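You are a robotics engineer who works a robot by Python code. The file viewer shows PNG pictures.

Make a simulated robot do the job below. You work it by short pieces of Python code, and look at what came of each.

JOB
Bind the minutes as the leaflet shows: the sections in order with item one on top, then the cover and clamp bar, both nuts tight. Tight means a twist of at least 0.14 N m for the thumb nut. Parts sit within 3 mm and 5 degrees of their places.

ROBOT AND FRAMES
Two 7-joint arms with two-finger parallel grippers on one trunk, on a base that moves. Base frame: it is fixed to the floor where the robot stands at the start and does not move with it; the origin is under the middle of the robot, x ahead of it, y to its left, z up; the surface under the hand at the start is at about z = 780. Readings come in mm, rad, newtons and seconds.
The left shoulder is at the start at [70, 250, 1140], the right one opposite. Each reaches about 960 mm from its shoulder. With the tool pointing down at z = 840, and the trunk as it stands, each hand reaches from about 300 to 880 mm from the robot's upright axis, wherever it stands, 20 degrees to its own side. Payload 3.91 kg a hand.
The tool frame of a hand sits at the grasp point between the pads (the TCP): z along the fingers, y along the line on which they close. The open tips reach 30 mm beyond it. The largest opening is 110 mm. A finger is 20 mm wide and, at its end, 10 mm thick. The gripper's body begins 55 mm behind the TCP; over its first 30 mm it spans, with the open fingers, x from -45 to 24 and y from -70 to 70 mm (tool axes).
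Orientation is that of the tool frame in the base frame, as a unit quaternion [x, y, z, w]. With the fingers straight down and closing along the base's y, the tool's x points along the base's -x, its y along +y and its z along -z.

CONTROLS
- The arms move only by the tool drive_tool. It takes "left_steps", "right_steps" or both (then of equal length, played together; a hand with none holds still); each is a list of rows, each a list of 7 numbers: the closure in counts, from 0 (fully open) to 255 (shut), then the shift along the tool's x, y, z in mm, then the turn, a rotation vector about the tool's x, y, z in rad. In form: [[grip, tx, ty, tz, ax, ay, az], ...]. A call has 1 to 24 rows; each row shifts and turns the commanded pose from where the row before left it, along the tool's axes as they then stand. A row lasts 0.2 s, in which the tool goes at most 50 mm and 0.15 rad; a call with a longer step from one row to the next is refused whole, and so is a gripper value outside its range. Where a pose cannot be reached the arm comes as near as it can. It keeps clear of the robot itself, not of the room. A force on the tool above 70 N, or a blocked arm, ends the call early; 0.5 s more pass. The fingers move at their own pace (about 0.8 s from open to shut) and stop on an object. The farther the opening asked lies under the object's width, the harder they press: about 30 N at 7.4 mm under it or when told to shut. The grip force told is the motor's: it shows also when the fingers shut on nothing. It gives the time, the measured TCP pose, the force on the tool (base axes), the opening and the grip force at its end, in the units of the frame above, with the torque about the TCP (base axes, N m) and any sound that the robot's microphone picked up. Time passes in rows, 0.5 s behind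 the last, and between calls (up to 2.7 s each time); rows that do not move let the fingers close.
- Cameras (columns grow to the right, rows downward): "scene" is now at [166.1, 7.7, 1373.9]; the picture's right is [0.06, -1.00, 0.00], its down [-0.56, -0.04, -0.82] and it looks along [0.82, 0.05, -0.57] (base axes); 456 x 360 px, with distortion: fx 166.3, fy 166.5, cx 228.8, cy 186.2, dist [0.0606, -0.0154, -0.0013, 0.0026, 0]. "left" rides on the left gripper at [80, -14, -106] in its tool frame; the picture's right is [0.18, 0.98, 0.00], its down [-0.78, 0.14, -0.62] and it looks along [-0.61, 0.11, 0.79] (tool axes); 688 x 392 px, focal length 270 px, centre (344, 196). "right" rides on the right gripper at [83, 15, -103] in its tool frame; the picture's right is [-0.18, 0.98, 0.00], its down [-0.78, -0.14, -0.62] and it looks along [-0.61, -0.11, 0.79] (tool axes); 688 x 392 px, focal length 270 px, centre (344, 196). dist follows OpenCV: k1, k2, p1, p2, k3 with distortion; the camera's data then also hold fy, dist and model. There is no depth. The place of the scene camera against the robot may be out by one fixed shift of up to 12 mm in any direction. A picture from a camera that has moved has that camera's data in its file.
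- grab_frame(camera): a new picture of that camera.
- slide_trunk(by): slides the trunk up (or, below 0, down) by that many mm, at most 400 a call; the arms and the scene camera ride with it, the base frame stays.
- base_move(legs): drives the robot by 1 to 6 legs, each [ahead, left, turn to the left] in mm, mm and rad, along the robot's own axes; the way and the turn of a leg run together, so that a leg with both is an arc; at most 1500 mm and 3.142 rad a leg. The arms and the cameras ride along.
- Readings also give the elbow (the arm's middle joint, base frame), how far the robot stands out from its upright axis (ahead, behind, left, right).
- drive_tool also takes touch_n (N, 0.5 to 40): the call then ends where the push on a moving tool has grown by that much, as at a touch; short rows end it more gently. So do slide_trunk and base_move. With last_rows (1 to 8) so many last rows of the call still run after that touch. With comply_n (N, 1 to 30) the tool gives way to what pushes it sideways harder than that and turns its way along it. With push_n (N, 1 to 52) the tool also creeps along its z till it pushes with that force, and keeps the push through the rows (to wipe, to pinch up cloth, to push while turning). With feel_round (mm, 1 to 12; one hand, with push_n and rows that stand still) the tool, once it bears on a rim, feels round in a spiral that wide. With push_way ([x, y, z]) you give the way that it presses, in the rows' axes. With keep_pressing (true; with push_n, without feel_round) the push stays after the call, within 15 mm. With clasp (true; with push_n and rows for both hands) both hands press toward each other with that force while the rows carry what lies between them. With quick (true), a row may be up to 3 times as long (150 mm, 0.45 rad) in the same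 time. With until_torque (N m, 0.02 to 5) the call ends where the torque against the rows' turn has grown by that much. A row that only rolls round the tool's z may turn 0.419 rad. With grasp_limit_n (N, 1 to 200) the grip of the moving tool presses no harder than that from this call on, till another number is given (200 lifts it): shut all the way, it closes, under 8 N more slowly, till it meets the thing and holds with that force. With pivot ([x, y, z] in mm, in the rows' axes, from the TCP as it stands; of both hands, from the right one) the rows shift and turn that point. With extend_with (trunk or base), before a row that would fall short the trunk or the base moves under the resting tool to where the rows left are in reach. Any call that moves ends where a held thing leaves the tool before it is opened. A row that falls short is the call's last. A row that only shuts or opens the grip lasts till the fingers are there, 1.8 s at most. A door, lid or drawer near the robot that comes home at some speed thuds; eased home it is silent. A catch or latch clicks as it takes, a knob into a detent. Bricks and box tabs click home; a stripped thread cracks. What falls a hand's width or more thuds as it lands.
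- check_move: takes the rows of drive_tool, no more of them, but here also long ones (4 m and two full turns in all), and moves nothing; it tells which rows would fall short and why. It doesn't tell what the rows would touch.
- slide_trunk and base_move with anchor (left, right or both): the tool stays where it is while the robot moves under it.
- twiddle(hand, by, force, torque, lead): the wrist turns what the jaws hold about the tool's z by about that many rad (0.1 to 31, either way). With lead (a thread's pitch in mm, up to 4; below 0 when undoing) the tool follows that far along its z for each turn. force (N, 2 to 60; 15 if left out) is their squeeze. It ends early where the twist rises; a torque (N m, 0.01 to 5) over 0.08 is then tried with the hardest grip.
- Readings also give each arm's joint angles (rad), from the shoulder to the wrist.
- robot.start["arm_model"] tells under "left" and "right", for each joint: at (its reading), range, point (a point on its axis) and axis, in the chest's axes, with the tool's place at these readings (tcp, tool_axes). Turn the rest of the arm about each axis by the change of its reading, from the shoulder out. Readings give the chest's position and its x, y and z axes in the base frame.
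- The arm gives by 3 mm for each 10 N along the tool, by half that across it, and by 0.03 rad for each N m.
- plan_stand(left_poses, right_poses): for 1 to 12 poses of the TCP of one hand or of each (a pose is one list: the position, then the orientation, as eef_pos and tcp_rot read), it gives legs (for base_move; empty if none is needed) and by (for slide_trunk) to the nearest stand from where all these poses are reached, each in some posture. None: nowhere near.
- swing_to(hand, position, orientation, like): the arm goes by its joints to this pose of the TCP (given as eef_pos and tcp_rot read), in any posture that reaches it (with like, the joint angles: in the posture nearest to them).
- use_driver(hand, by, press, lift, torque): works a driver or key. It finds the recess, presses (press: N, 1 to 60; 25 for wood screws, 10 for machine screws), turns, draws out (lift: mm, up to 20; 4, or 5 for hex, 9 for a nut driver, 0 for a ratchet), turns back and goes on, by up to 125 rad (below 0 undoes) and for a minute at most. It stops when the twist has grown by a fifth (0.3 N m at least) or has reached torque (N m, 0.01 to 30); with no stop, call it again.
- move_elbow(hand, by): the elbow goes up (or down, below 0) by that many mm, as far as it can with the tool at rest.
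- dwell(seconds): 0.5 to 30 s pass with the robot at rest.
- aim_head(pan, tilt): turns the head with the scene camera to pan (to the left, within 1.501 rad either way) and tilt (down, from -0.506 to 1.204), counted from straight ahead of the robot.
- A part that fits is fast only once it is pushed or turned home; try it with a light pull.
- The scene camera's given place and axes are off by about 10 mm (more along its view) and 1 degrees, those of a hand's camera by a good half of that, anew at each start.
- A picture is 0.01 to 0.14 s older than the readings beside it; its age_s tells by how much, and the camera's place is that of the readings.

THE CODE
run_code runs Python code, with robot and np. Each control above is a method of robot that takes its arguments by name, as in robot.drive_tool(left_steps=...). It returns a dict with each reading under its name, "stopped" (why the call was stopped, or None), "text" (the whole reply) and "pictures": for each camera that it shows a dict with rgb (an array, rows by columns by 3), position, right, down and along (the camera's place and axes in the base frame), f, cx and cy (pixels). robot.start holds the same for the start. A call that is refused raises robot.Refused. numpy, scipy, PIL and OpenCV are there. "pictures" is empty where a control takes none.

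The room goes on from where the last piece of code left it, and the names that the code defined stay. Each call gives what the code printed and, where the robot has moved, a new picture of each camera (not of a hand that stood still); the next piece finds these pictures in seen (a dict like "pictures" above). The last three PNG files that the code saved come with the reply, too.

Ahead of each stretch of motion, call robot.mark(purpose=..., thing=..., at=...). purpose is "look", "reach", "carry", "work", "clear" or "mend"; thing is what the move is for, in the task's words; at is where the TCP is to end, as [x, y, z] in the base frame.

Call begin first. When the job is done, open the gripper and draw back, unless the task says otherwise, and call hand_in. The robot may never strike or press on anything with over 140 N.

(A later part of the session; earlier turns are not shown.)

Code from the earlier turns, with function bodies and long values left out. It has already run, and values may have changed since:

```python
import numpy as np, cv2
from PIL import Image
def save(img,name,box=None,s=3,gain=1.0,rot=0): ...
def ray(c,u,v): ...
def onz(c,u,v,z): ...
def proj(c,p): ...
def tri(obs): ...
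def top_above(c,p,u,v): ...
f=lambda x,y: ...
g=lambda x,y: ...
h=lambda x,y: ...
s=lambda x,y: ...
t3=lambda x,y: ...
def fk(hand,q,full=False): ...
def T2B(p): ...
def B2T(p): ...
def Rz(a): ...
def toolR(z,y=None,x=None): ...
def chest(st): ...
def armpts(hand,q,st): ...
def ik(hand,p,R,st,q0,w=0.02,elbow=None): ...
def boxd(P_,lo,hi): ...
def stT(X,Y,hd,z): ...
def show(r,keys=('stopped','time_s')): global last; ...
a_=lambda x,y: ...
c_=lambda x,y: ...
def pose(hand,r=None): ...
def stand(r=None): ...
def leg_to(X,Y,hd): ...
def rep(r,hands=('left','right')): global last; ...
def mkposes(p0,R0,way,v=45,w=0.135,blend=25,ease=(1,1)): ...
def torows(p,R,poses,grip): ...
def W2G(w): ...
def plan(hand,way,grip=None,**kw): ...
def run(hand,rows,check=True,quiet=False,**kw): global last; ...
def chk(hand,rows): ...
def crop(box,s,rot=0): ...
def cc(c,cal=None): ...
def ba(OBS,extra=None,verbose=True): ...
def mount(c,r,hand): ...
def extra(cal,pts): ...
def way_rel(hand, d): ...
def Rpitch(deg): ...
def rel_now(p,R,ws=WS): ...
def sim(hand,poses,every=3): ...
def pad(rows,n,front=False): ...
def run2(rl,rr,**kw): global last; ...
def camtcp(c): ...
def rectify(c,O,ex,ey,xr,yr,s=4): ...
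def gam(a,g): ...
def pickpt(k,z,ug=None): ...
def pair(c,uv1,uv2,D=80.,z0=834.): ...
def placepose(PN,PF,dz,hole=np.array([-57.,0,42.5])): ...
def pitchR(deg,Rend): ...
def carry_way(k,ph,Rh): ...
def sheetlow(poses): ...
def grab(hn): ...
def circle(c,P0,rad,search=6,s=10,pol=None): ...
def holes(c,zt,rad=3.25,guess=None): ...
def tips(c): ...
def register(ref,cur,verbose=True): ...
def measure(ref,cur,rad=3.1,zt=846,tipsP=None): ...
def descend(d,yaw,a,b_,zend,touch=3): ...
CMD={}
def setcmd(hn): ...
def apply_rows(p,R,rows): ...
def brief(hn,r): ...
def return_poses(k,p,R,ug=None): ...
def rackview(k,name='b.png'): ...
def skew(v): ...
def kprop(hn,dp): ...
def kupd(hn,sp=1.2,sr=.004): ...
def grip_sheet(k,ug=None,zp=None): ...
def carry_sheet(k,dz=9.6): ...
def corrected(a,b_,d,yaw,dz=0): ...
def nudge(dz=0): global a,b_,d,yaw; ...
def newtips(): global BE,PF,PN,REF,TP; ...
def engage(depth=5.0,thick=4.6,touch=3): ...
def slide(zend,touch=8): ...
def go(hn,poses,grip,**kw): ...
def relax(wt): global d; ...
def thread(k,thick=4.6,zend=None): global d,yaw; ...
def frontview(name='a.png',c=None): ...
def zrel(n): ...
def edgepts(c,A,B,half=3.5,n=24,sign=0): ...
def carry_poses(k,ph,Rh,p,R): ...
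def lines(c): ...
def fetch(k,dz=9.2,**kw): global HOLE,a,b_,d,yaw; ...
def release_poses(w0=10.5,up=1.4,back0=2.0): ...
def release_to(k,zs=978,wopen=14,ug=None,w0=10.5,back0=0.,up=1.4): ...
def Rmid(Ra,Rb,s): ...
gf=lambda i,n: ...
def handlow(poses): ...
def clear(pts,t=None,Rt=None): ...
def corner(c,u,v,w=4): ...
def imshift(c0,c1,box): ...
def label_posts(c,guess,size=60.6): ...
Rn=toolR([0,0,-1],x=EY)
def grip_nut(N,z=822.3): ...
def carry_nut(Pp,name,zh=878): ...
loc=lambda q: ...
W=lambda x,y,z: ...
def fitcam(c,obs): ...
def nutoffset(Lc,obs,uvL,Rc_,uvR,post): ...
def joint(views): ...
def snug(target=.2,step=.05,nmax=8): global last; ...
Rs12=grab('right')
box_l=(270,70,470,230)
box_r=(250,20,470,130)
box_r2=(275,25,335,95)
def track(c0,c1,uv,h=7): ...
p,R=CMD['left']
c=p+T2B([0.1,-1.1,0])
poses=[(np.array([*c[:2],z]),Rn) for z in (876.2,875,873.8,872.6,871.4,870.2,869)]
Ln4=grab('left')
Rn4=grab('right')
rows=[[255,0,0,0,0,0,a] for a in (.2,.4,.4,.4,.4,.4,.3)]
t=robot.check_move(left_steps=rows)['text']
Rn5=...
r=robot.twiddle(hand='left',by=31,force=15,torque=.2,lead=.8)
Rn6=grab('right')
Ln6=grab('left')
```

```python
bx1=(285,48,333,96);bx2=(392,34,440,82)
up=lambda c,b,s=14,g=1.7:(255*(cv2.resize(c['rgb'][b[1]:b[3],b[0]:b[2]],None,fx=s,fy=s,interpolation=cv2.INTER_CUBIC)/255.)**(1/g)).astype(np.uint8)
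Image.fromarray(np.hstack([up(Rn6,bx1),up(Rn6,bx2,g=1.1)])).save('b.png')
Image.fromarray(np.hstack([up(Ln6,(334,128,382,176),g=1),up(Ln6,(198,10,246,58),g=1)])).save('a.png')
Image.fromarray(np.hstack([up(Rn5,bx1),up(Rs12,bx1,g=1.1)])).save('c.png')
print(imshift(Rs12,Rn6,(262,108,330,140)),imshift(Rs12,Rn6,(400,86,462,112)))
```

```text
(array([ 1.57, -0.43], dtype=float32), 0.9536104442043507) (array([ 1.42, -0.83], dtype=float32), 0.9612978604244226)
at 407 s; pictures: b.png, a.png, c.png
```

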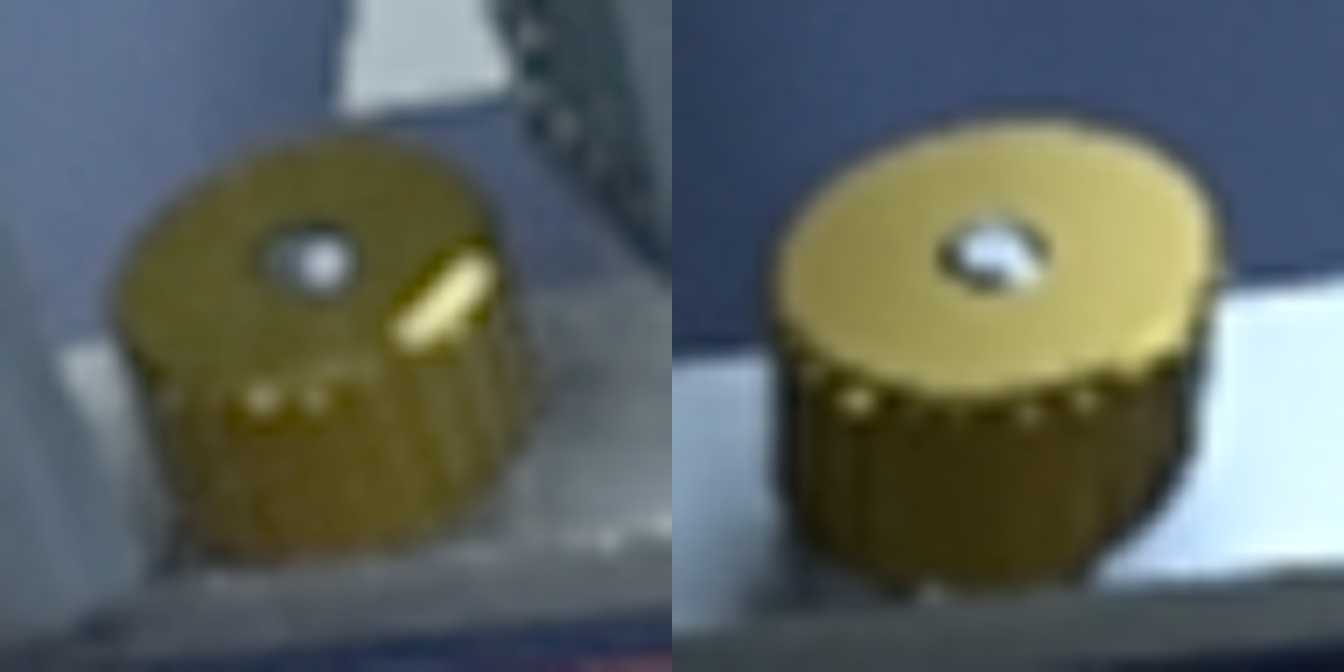

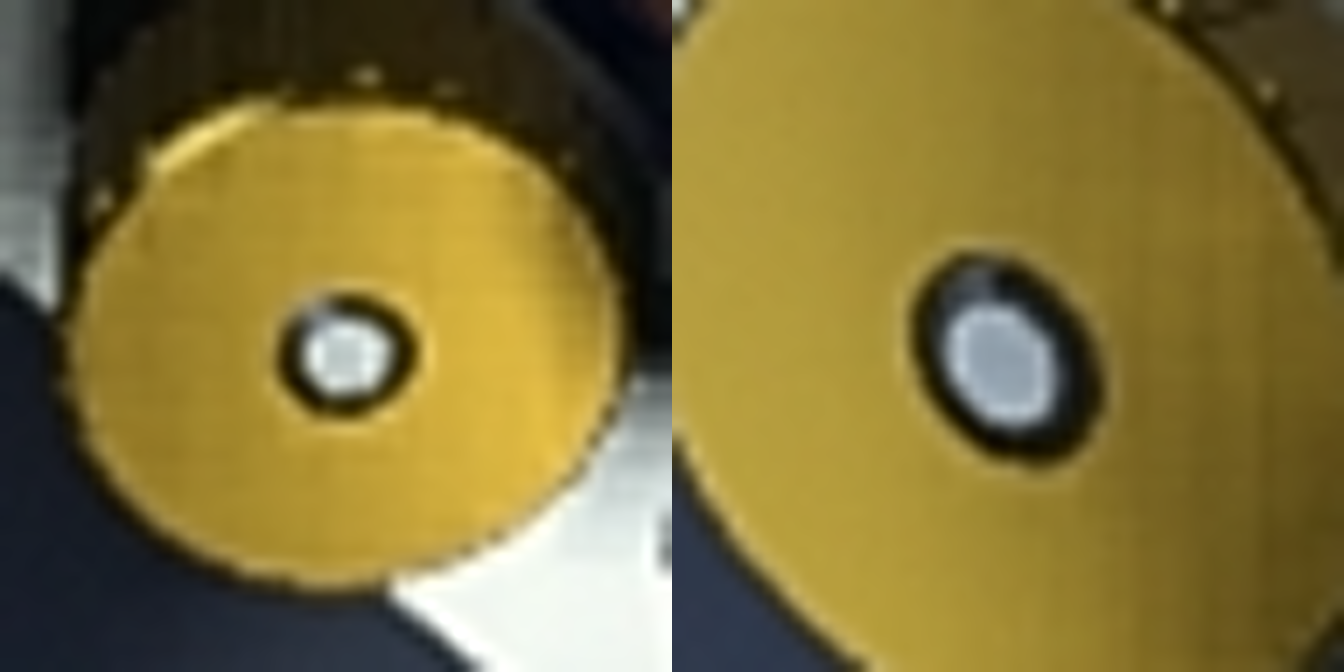

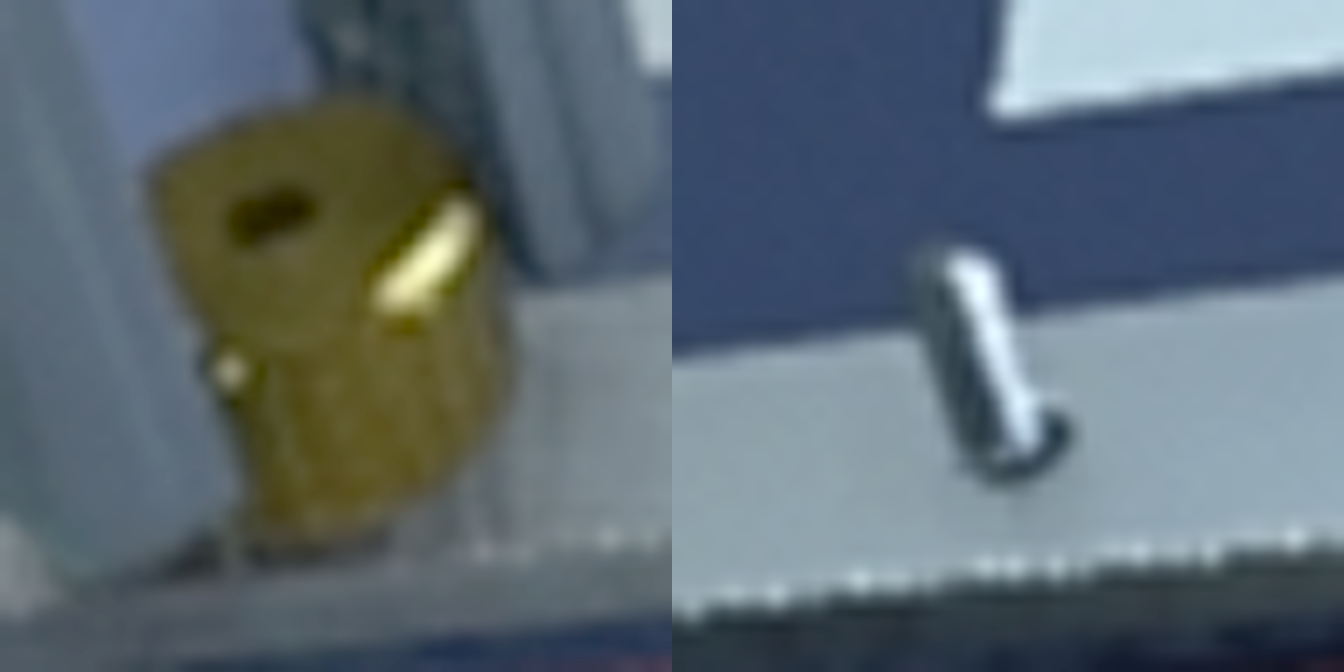

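```python
p,R=pose('left')
rows=[[int(W2G(32)),0,0,dz,0,0,a] for a,dz in ((-.2,-.8),(-.4,-.8),(-.4,0),(-.4,0),(-.4,0),(-.3,0),(-.1,0))]
t=robot.check_move(left_steps=rows)['text'];print(t)
robot.mark(purpose='work',thing='second thumb nut',at=[*p[:2].round().tolist(),863])
r=robot.drive_tool(left_steps=rows);last=r;setcmd('left')
print(B2T(pose('left')[0]),r['left_grip_width'],r['left_force'],r['left_joint angles'])
Ln7=grab('left');save(Ln7['rgb'],'a.png',(320,115,400,185),10,1.5)
```

```text
every row is in reach
[ 557.43 -468.5   864.3 ] 31.8 [-0.7, -0.7, -0.6] [0.953, 0.377, -1.232, 1.847, 1.035, -1.784, -0.565]
at 409 s; pictures: scene, left, a.png
```

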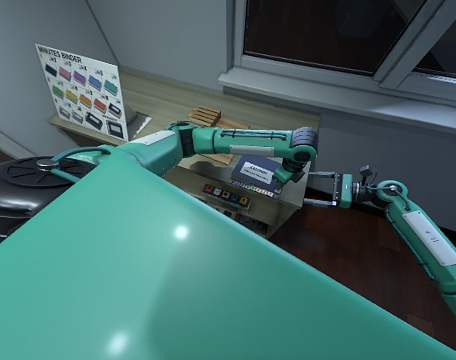

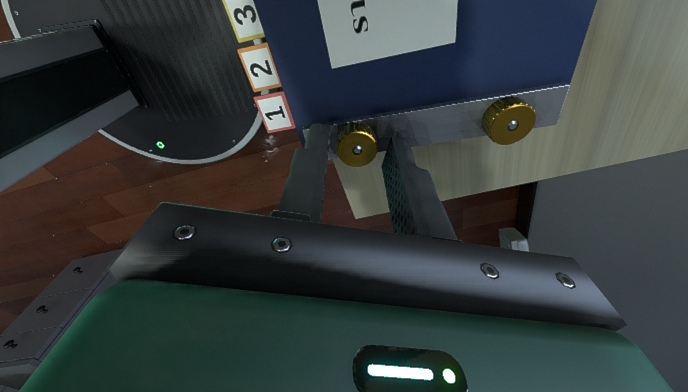

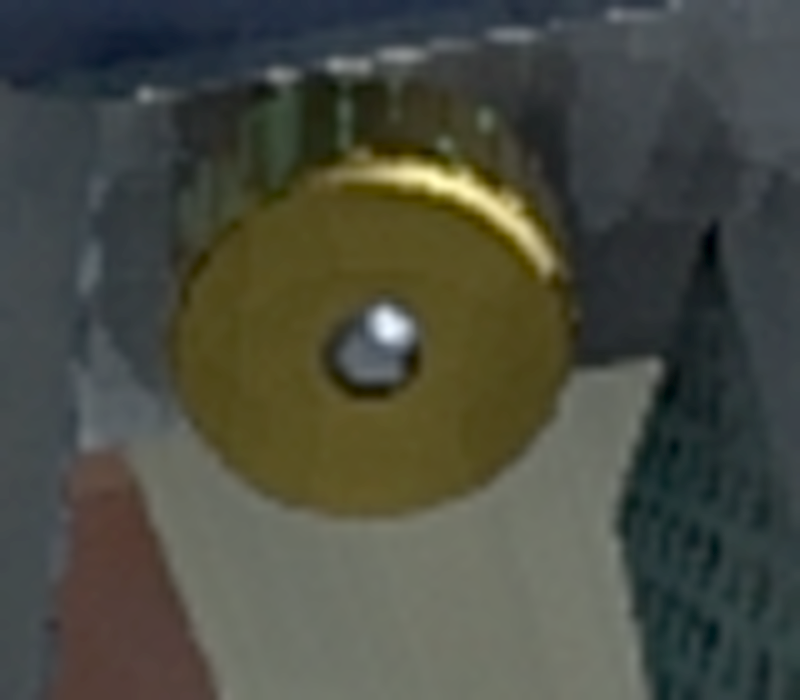

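```python
rows=[[255,0,0,0,0,0,0]]+[[255,0,0,0,0,0,.06]]*23
y0=np.arctan2(pose('left')[1][1,0],pose('left')[1][0,0])
r=robot.drive_tool(left_steps=rows,until_torque=.18);last=r;setcmd('left')
p,R=pose('left');print(r['text'][:420]);print(r['text'].split('\n')[-3:]);print(r['stopped'],B2T(p),'turned',y0-np.arctan2(R[1,0],R[0,0]))
Rn8=grab('right');save(Rn8['rgb'],'b.png',box_r,6,1.4)
print(imshift(Rn6,Rn8,(262,108,330,140)),imshift(Rn6,Rn8,(400,86,462,112)))
```

```text
time_s: 414.6
left_eef_pos: [508.7, -520.9, 863.8]
left_tcp_rot: [0.98, -0.198, -0.002, -0.001]
left_force: [2.3, 0.1, -0.4]
left_ft_torque: [-0.07, -0.06, 0.09]
left_grip_width: 19.9
left_finger_force: 30.2
left_joint angles: [1.11, 0.414, -1.419, 1.847, 1.154, -1.642, -1.874]
left_elbow: [524.3, -151.3, 1040.7]
right_eef_pos: [519.3, -641.1, 855.2]
right_tcp_rot: [0.615, 0.557, 0.413, -0.375]
right_force: [-0.6, -0
['chest position: [26.8, -416.1, 1202.6]', 'chest axes: [[0.9611, -0.276, -0.0041], [0.276, 0.9612, 0.0005], [0.0038, -0.0016, 1.0]]', 'head pan, tilt: [0.548, 1.049]']
None [ 557.51 -468.29  863.8 ] turned 1.3841571797820642
(array([-0.02, -0.04], dtype=float32), 0.9913286551554659) (array([-0.13,  0.01], dtype=float32), 0.993657738252977)
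at 415 s; pictures: scene, left, b.png
```

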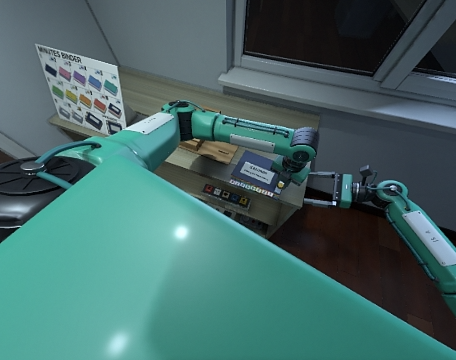

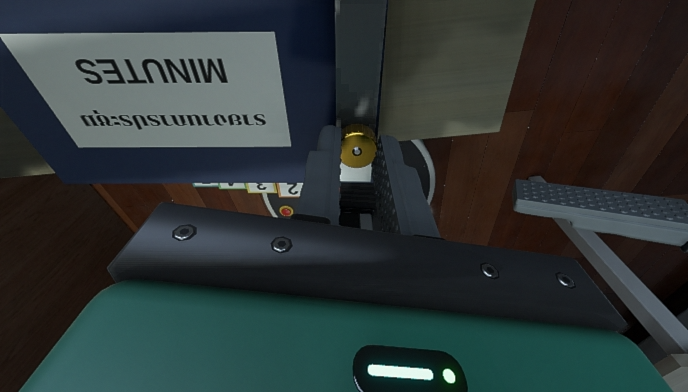

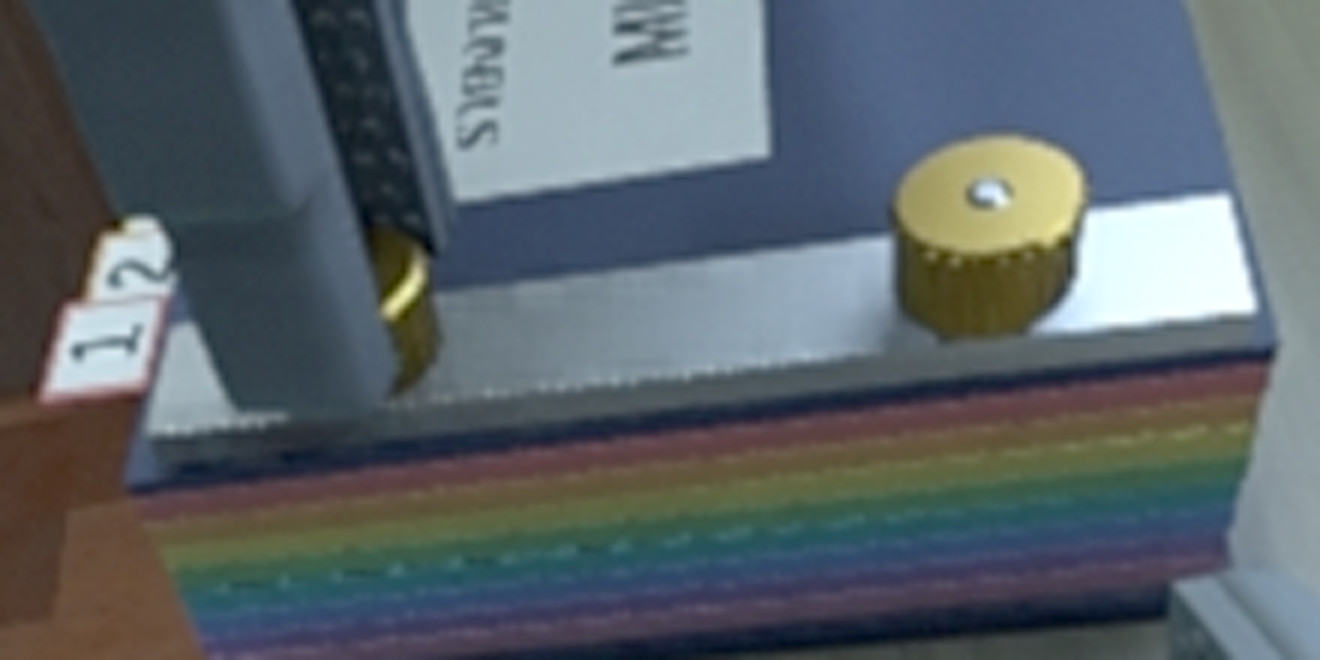

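```python
rows=[[255,0,0,0,0,0,.045]]*22
y0=np.arctan2(pose('left')[1][1,0],pose('left')[1][0,0])
r=robot.drive_tool(left_steps=rows,until_torque=.14);last=r;setcmd('left')
p,R=pose('left');print(r['text'][:420]);print(r['text'].split('\n')[-3:]);print(r['stopped'],B2T(p),'turned',y0-np.arctan2(R[1,0],R[0,0]))
Rn9=grab('right');save(Rn9['rgb'],'b.png',box_r,6,1.4)
print(imshift(Rn6,Rn9,(262,108,330,140)),imshift(Rn6,Rn9,(400,86,462,112)))
```

```text
time_s: 419.2
left_eef_pos: [507.0, -521.9, 864.0]
left_tcp_rot: [0.77, -0.638, -0.004, 0.002]
left_force: [-2.1, -0.9, 0.1]
left_ft_torque: [-0.03, -0.05, 0.11]
left_grip_width: 19.9
left_finger_force: 30.2
left_joint angles: [1.201, 0.422, -1.525, 1.843, 1.223, -1.557, -2.827]
left_elbow: [533.3, -149.6, 1068.7]
right_eef_pos: [519.1, -641.2, 855.3]
right_tcp_rot: [0.615, 0.557, 0.413, -0.375]
right_force: [0.2, 0.
['chest position: [26.4, -416.3, 1202.6]', 'chest axes: [[0.9612, -0.276, -0.0038], [0.276, 0.9612, 0.0007], [0.0035, -0.0018, 1.0]]', 'head pan, tilt: [0.548, 1.049]']
None [ 555.92 -469.45  864.  ] turned 0.9851458306516007
(array([-0.1 , -0.16], dtype=float32), 0.9839587641790234) (array([-0.03, -0.13], dtype=float32), 0.9866546013959062)
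at 419 s; pictures: scene, left, b.png
```

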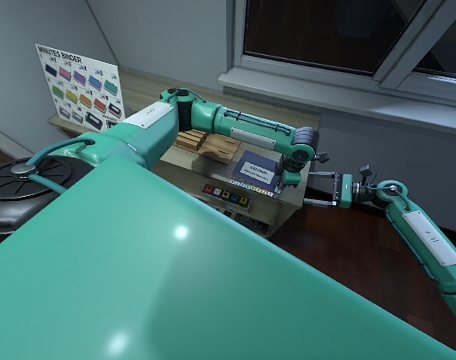

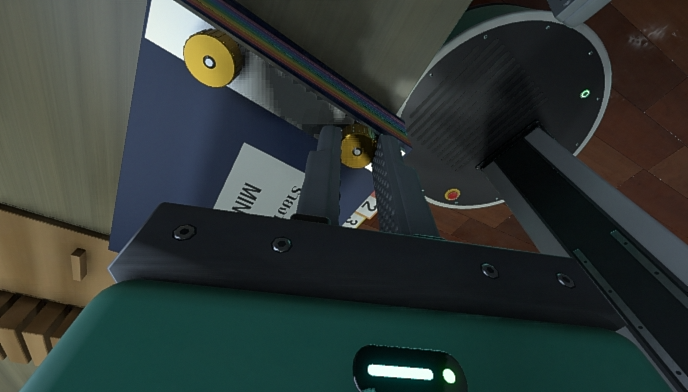

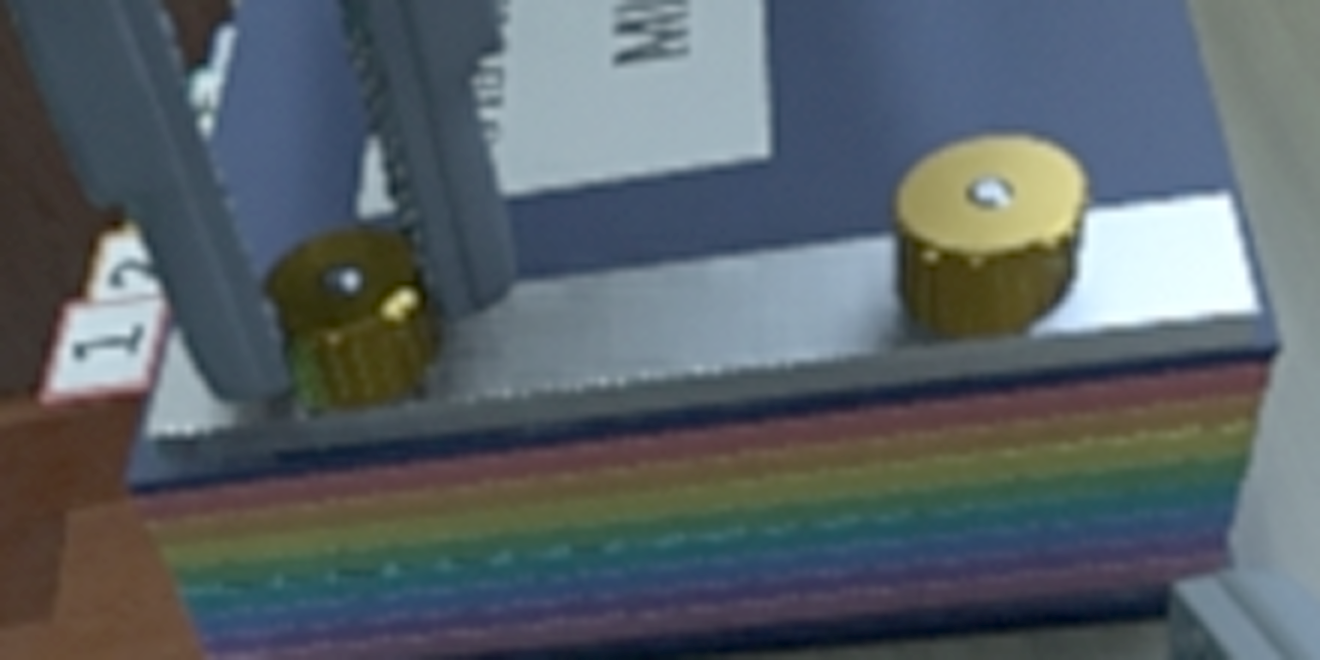

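```python
g=int(W2G(31))
rows=[[g,0,0,0,0,0,0]]+[[g,0,0,0,0,0,a] for a in (-.2,-.4,-.4,-.4,-.4,-.4,-.4,-.35,-.15)]
t=robot.check_move(left_steps=rows)['text'];print(t);assert 'every row is in reach' in t
r=robot.drive_tool(left_steps=rows);last=r;setcmd('left')
print(B2T(pose('left')[0]),r['left_grip_width'],r['left_force'],r['left_ft_torque'],r['left_joint angles'])
Ln10=grab('left');save(Ln10['rgb'],'a.png',(320,115,400,185),10,1.5)
```

```text
every row is in reach
[ 558.08 -467.93  863.9 ] 30.5 [-0.8, -0.1, 0.3] [-0.02, -0.01, 0.01] [0.96, 0.38, -1.243, 1.843, 1.042, -1.773, 0.168]
at 422 s; pictures: scene, left, a.png
```

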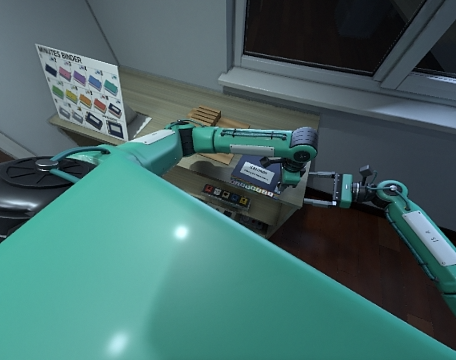

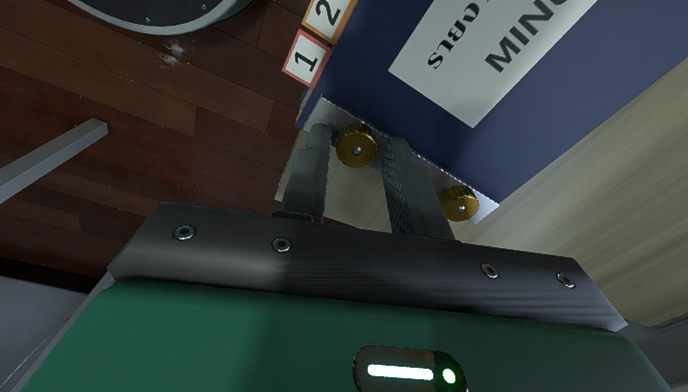

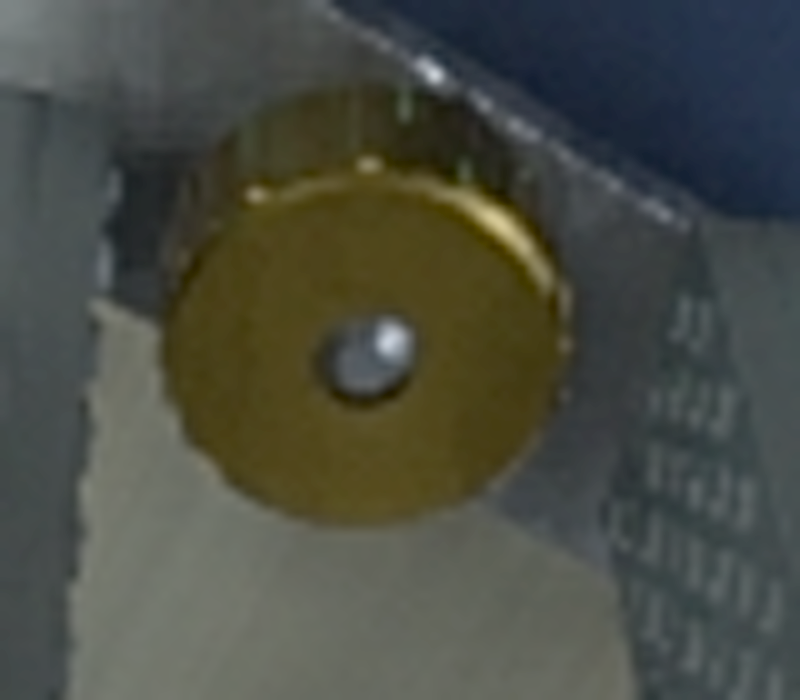

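```python
rows=[[255,0,0,0,0,0,0]]+[[255,0,0,0,0,0,.13]]*23
y0=np.arctan2(pose('left')[1][1,0],pose('left')[1][0,0])
r=robot.drive_tool(left_steps=rows,until_torque=.21);last=r;setcmd('left')
p,R=pose('left');print(r['text'][:420]);print(r['text'].split('\n')[-3:]);print(r['stopped'],B2T(p),'turned',(y0-np.arctan2(R[1,0],R[0,0]))%(2*np.pi))
Rn11=grab('right');save(Rn11['rgb'],'b.png',box_r,6,1.4)
print(imshift(Rn6,Rn11,(262,108,330,140)),imshift(Rn6,Rn11,(400,86,462,112)))
```

```text
time_s: 428.8
left_eef_pos: [509.0, -520.2, 863.8]
left_tcp_rot: [0.876, -0.482, -0.004, 0.003]
left_force: [0.6, 0.8, 0.5]
left_ft_torque: [-0.01, -0.01, -0.12]
left_grip_width: 19.8
left_finger_force: 30.1
left_joint angles: [1.234, 0.424, -1.566, 1.845, 1.243, -1.522, -2.44]
left_elbow: [535.4, -152.7, 1080.2]
right_eef_pos: [519.4, -641.1, 855.2]
right_tcp_rot: [0.615, 0.557, 0.413, -0.375]
right_force: [0.1, 0.6
['chest axes: [[0.9611, -0.276, -0.0041], [0.276, 0.9611, 0.0005], [0.0038, -0.0016, 1.0]]', 'head pan, tilt: [0.548, 1.049]', 'stopped in row 24 (left hand): the torque grew by the amount asked; the commanded pose is now the measured one']
stopped in row 24 (left hand): the torque grew by the amount asked; the commanded pose is now the measured one [ 557.74 -467.56  863.8 ] turned 2.7241004920371132
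(array([ 0.14, -0.05], dtype=float32), 0.9881797554048373) (array([ 0.07, -0.02], dtype=float32), 0.9890247698710892)
at 429 s; pictures: scene, left, b.png
```

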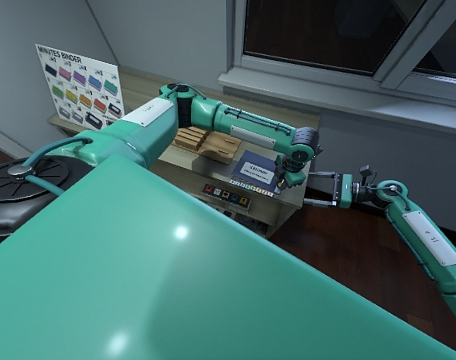

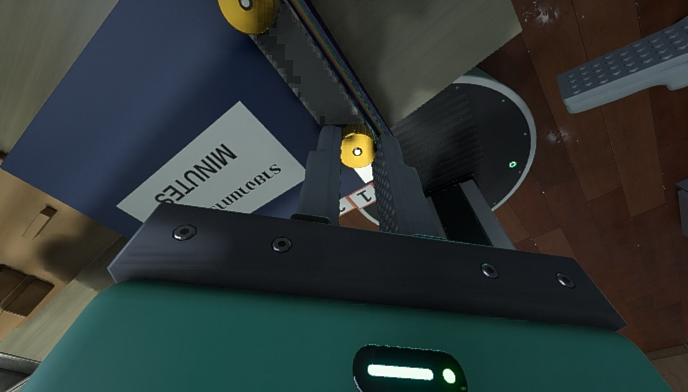

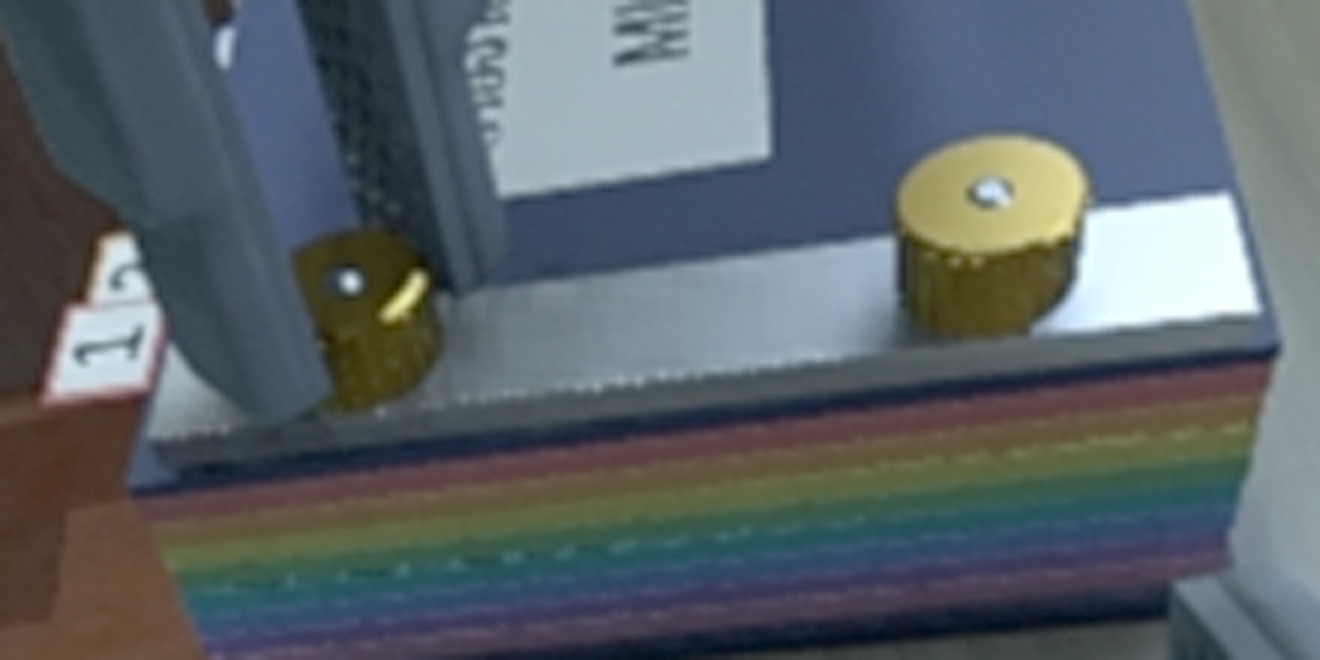

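```python
rows=[[255,0,0,0,0,0,.06]]*6
y0=np.arctan2(pose('left')[1][1,0],pose('left')[1][0,0])
r=robot.drive_tool(left_steps=rows);last=r;setcmd('left')
p,R=pose('left');print(r['text'][:300]);print(r['text'].split('\n')[-3:]);print(r['stopped'],B2T(p),'turned',(y0-np.arctan2(R[1,0],R[0,0]))%(2*np.pi))
Rn12=grab('right');save(Rn12['rgb'],'b.png',box_r,6,1.4)
print(imshift(Rn6,Rn12,(262,108,330,140)),imshift(Rn6,Rn12,(400,86,462,112)))
```

```text
time_s: 430.4
left_eef_pos: [508.8, -520.5, 863.0]
left_tcp_rot: [0.779, -0.627, -0.002, 0.001]
left_force: [0.9, 0.3, 0.1]
left_ft_torque: [0.01, -0.05, 0.24]
left_grip_width: 19.8
left_finger_force: 30.3
left_joint angles: [1.26, 0.424, -1.599, 1.848, 1.257, -1.499, -2.78]
left_elbow: [540.8, -151
['chest position: [27.1, -416.2, 1202.6]', 'chest axes: [[0.9612, -0.276, -0.0043], [0.276, 0.9612, 0.0005], [0.004, -0.0016, 1.0]]', 'head pan, tilt: [0.548, 1.049]']
None [ 557.57 -467.88  863.  ] turned 0.3493646465418838
(array([ 0.01, -0.11], dtype=float32), 0.98374443624937) (array([ 0.09, -0.11], dtype=float32), 0.9885582491635005)
at 430 s; pictures: scene, left, b.png
```

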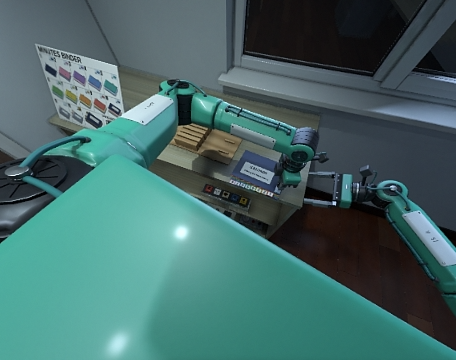

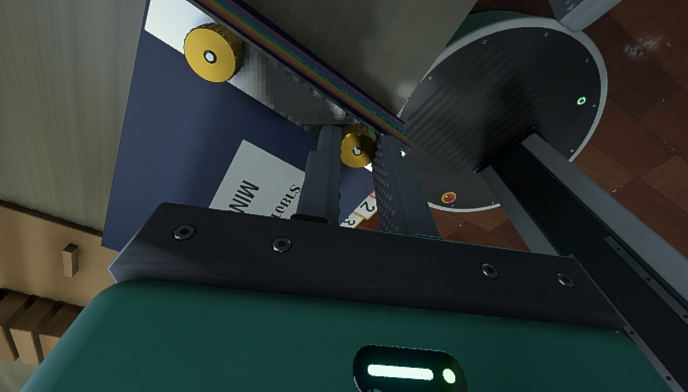

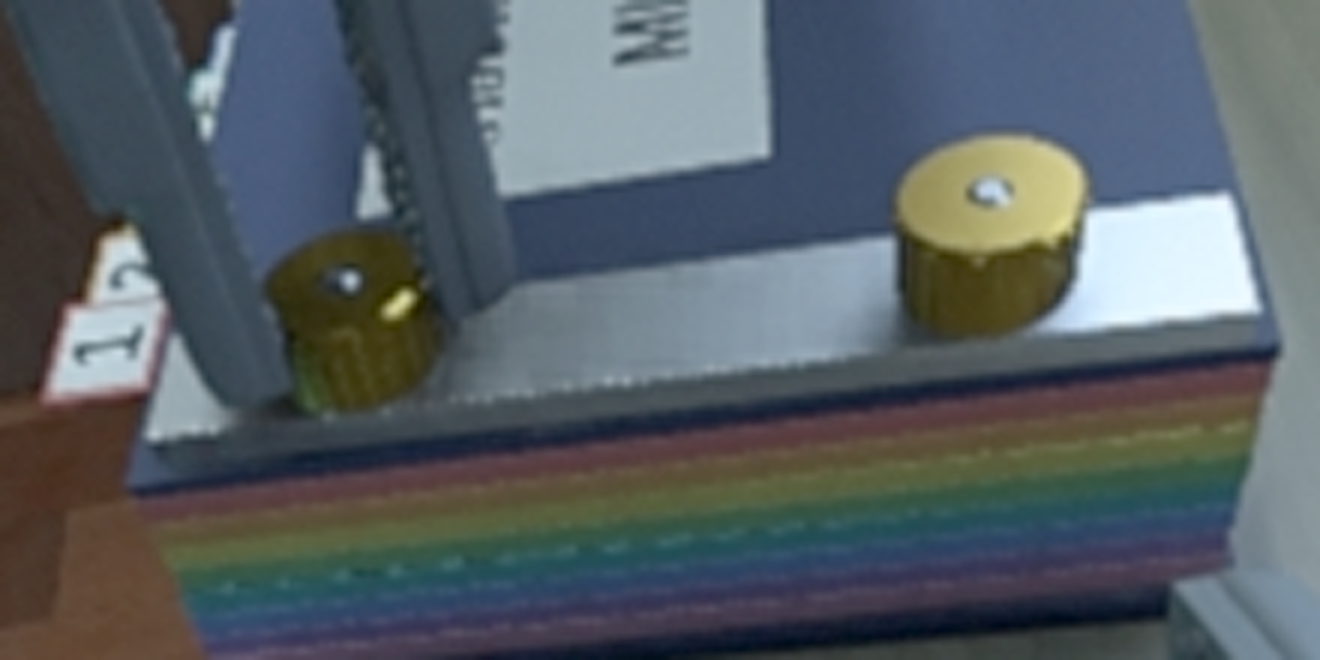

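```python
S=grab('scene');Ln12=grab('left')
bs=(190,115,330,225);save(S['rgb'],'c.png',bs,9,1.4)
save(Ln12['rgb'],'a.png',None,2,1.4)
```

```text
at 430 s; pictures: c.png, a.png
```

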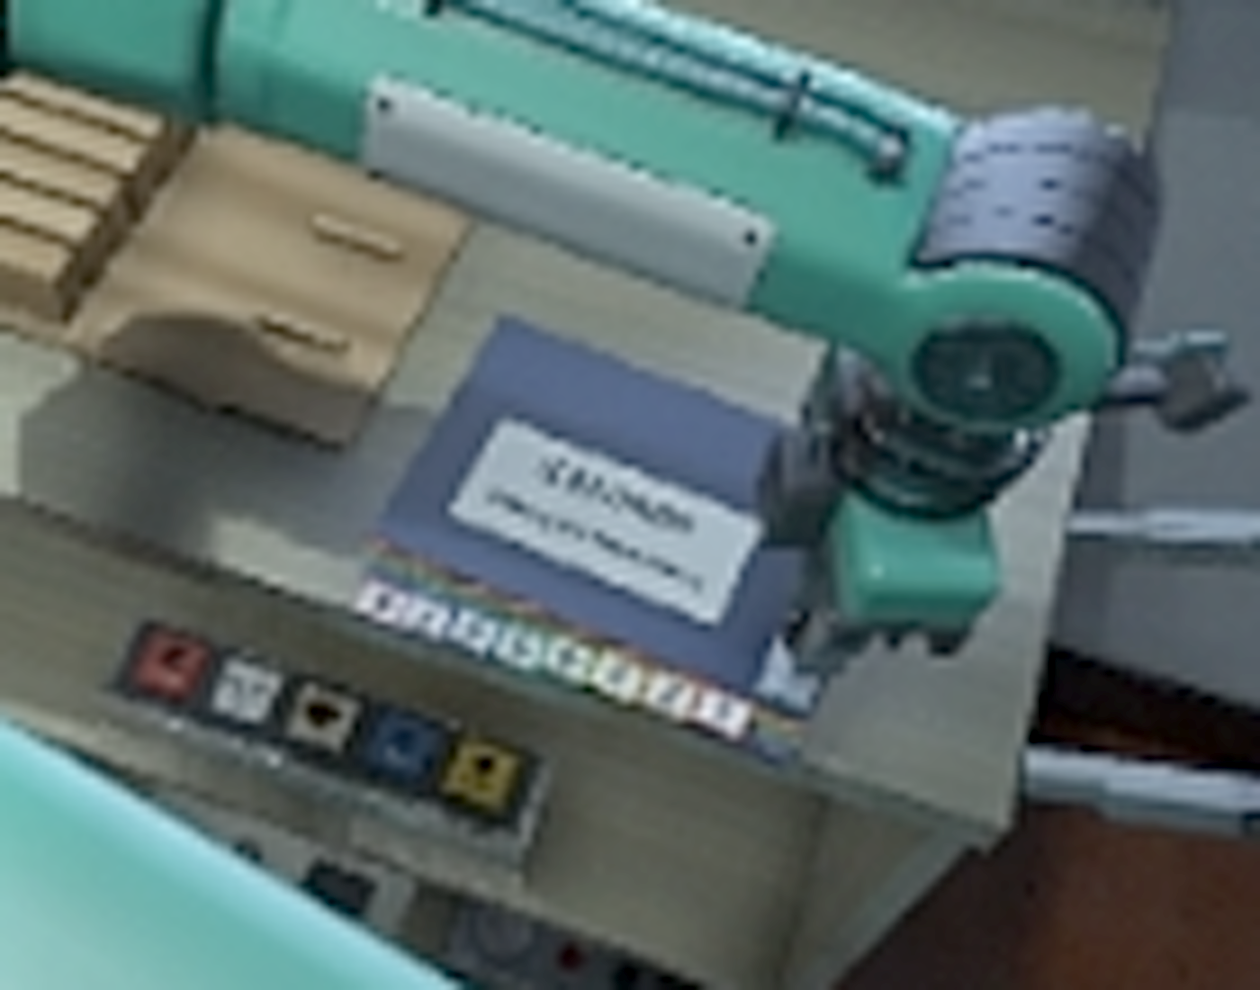

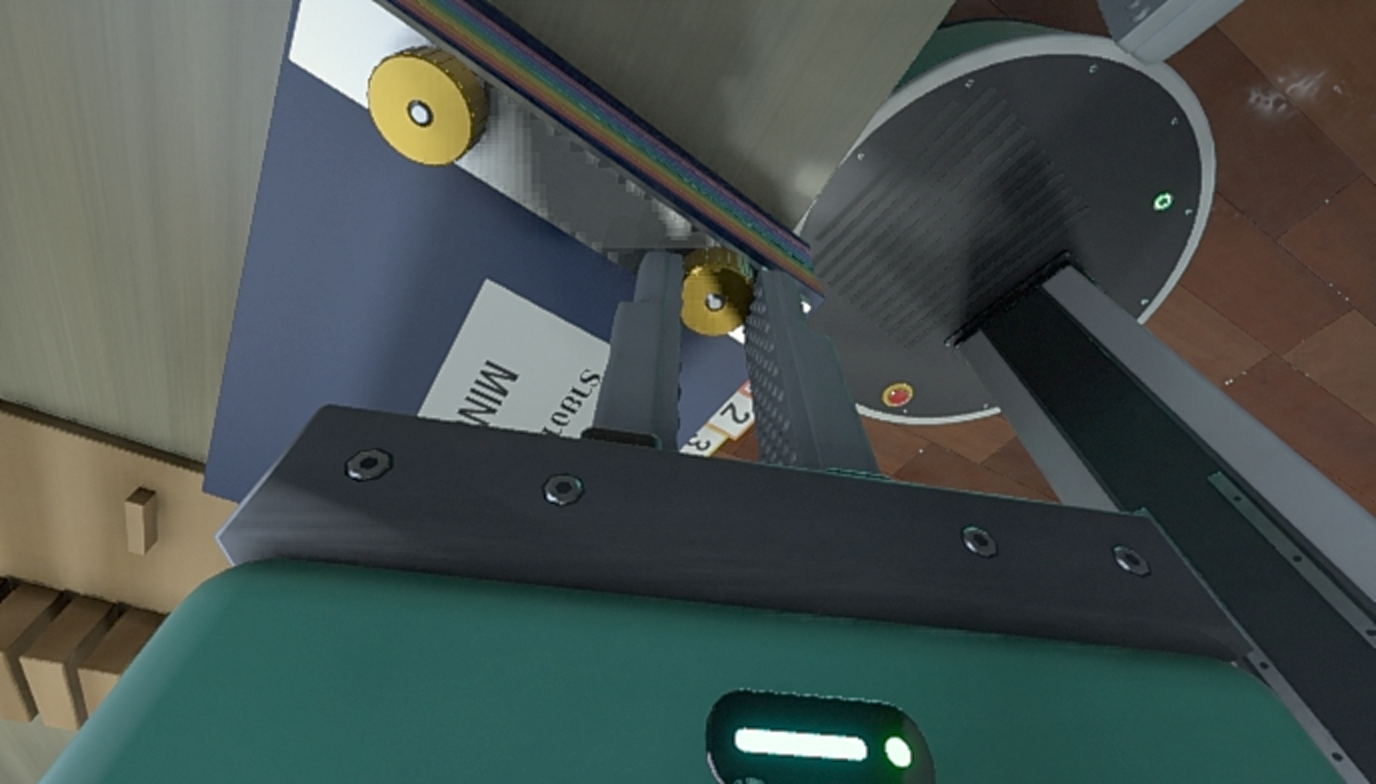

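```python
p,R=CMD['left'];pt=p+T2B([32,0,0])
poses=mkposes(p,R,[(pt,R)],v=7)
t=robot.check_move(left_steps=torows(p,R,poses,255))['text'];print(t,len(poses));assert 'every row is in reach' in t
robot.mark(purpose='carry',thing='bound minutes',at=pt.round().tolist())
r=go('left',poses,255)
print(r['text'].split('\n')[-2:])
Rn13=grab('right');save(Rn13['rgb'],'b.png',(220,0,540,160),4,1.3)
S=grab('scene');save(S['rgb'],'c.png',bs,9,1.4)
```

```text
every row is in reach 6
t 431.9 left [ 583.8 -468.3  864.3] err [-5.7 -0.4  1.3] [-0.  7. -3.] F [-6.1 -1.3  0.5] M [0.02 0.11 0.21] w 19.8 29.6 elb [ 551.  -99. 1091.] rack 205 tbl 122 | stop: None
['chest axes: [[0.9612, -0.2759, -0.0035], [0.2759, 0.9612, 0.0008], [0.0032, -0.0018, 1.0]]', 'head pan, tilt: [0.548, 1.049]']
at 432 s; pictures: scene, left, b.png, c.png
```

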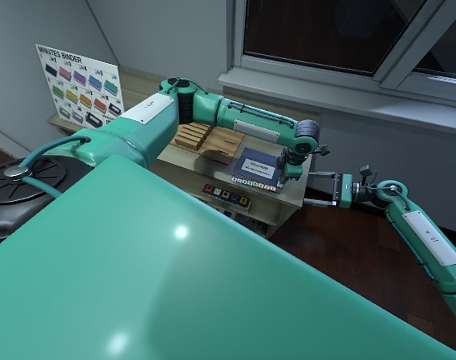

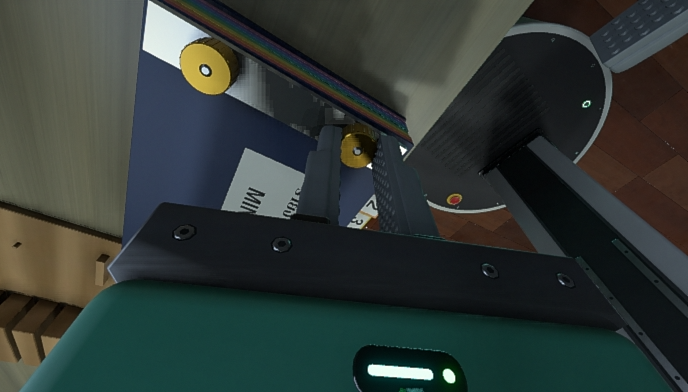

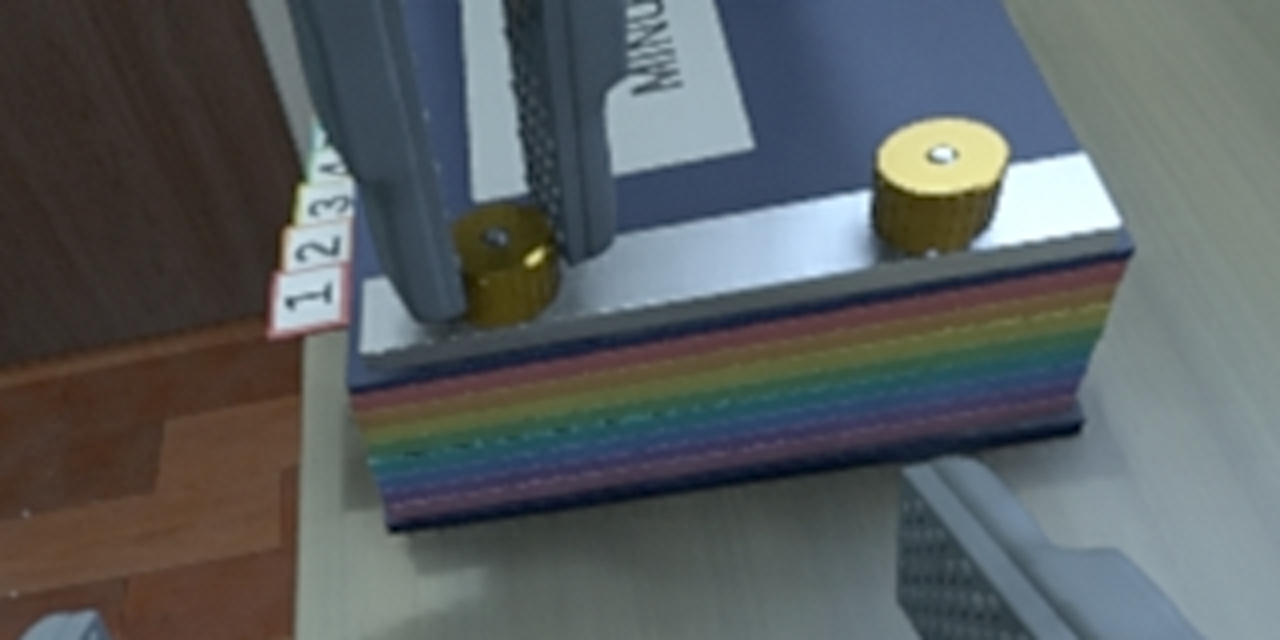

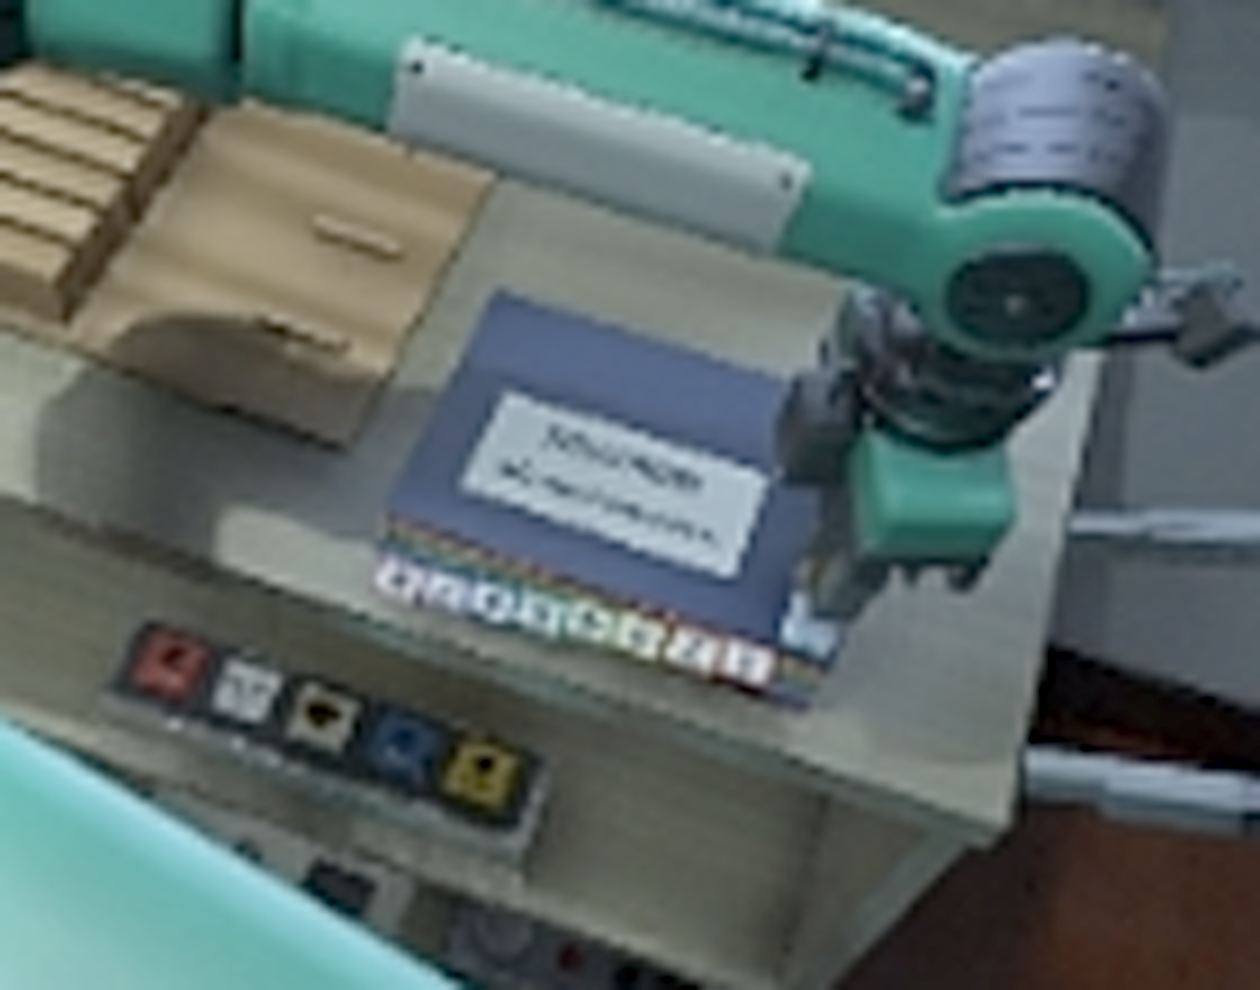

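```python
pl,Rl=CMD['left'];setcmd('right');pr,Rr_=CMD['right']
pl1=pl+T2B([-3,0,0])
plm=pl1+[0,0,45];ple=pl1+T2B([-45,40,150])
pre=pr-Rr_[:,2]*80+[0,0,15]
PL=[(pl1,Rl)]+mkposes(pl1,Rl,[(plm,Rl),(ple,Rl)],v=32,blend=20)
n=len(PL);s=np.linspace(0,1,n+1)[1:];s=s*s*(3-2*s)
PR=[(pr+(pre-pr)*k,Rr_) for k in s]
lrows=torows(pl,Rl,PL,0);rrows=torows(pr,Rr_,PR,0)
lrows=[[int(W2G(48)) if i<2 else 0]+list(x[1:]) for i,x in enumerate(lrows)]
lrows[0]=[int(W2G(48)),0,0,0,0,0,0]
print(np.round(lrows,1),np.round(rrows,1))
t=robot.check_move(left_steps=lrows,right_steps=rrows)['text'];print(t)
```

```text
[[143.    0.    0.    0.    0.    0.    0. ]
 [143.   -0.    0.1 -14.6   0.   -0.    0. ]
 [  0.   -1.6   1.1 -29.1   0.    0.   -0. ]
 [  0.  -10.9   6.5 -26.3   0.    0.    0. ]
 [  0.  -12.6   7.5 -25.3   0.    0.    0. ]
 [  0.  -12.6   7.5 -25.3   0.    0.    0. ]
 [  0.   -9.5   5.6 -19.    0.    0.    0. ]
 [  0.   -5.    3.  -10.1  -0.    0.    0. ]] [[  0.    0.6  -0.   -3.7   0.    0.    0. ]
 [  0.    1.6  -0.   -9.7   0.    0.    0. ]
 [  0.    2.2  -0.  -13.7   0.    0.    0. ]
 [  0.    2.5  -0.  -15.7   0.    0.    0. ]
 [  0.    2.5  -0.  -15.7   0.    0.    0. ]
 [  0.    2.2  -0.  -13.7   0.    0.    0. ]
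 [  0.    1.6  -0.   -9.7   0.    0.    0. ]
 [  0.    0.6  -0.   -3.7   0.    0.    0. ]]
every row is in reach
at 432 s; pictures: scene
```

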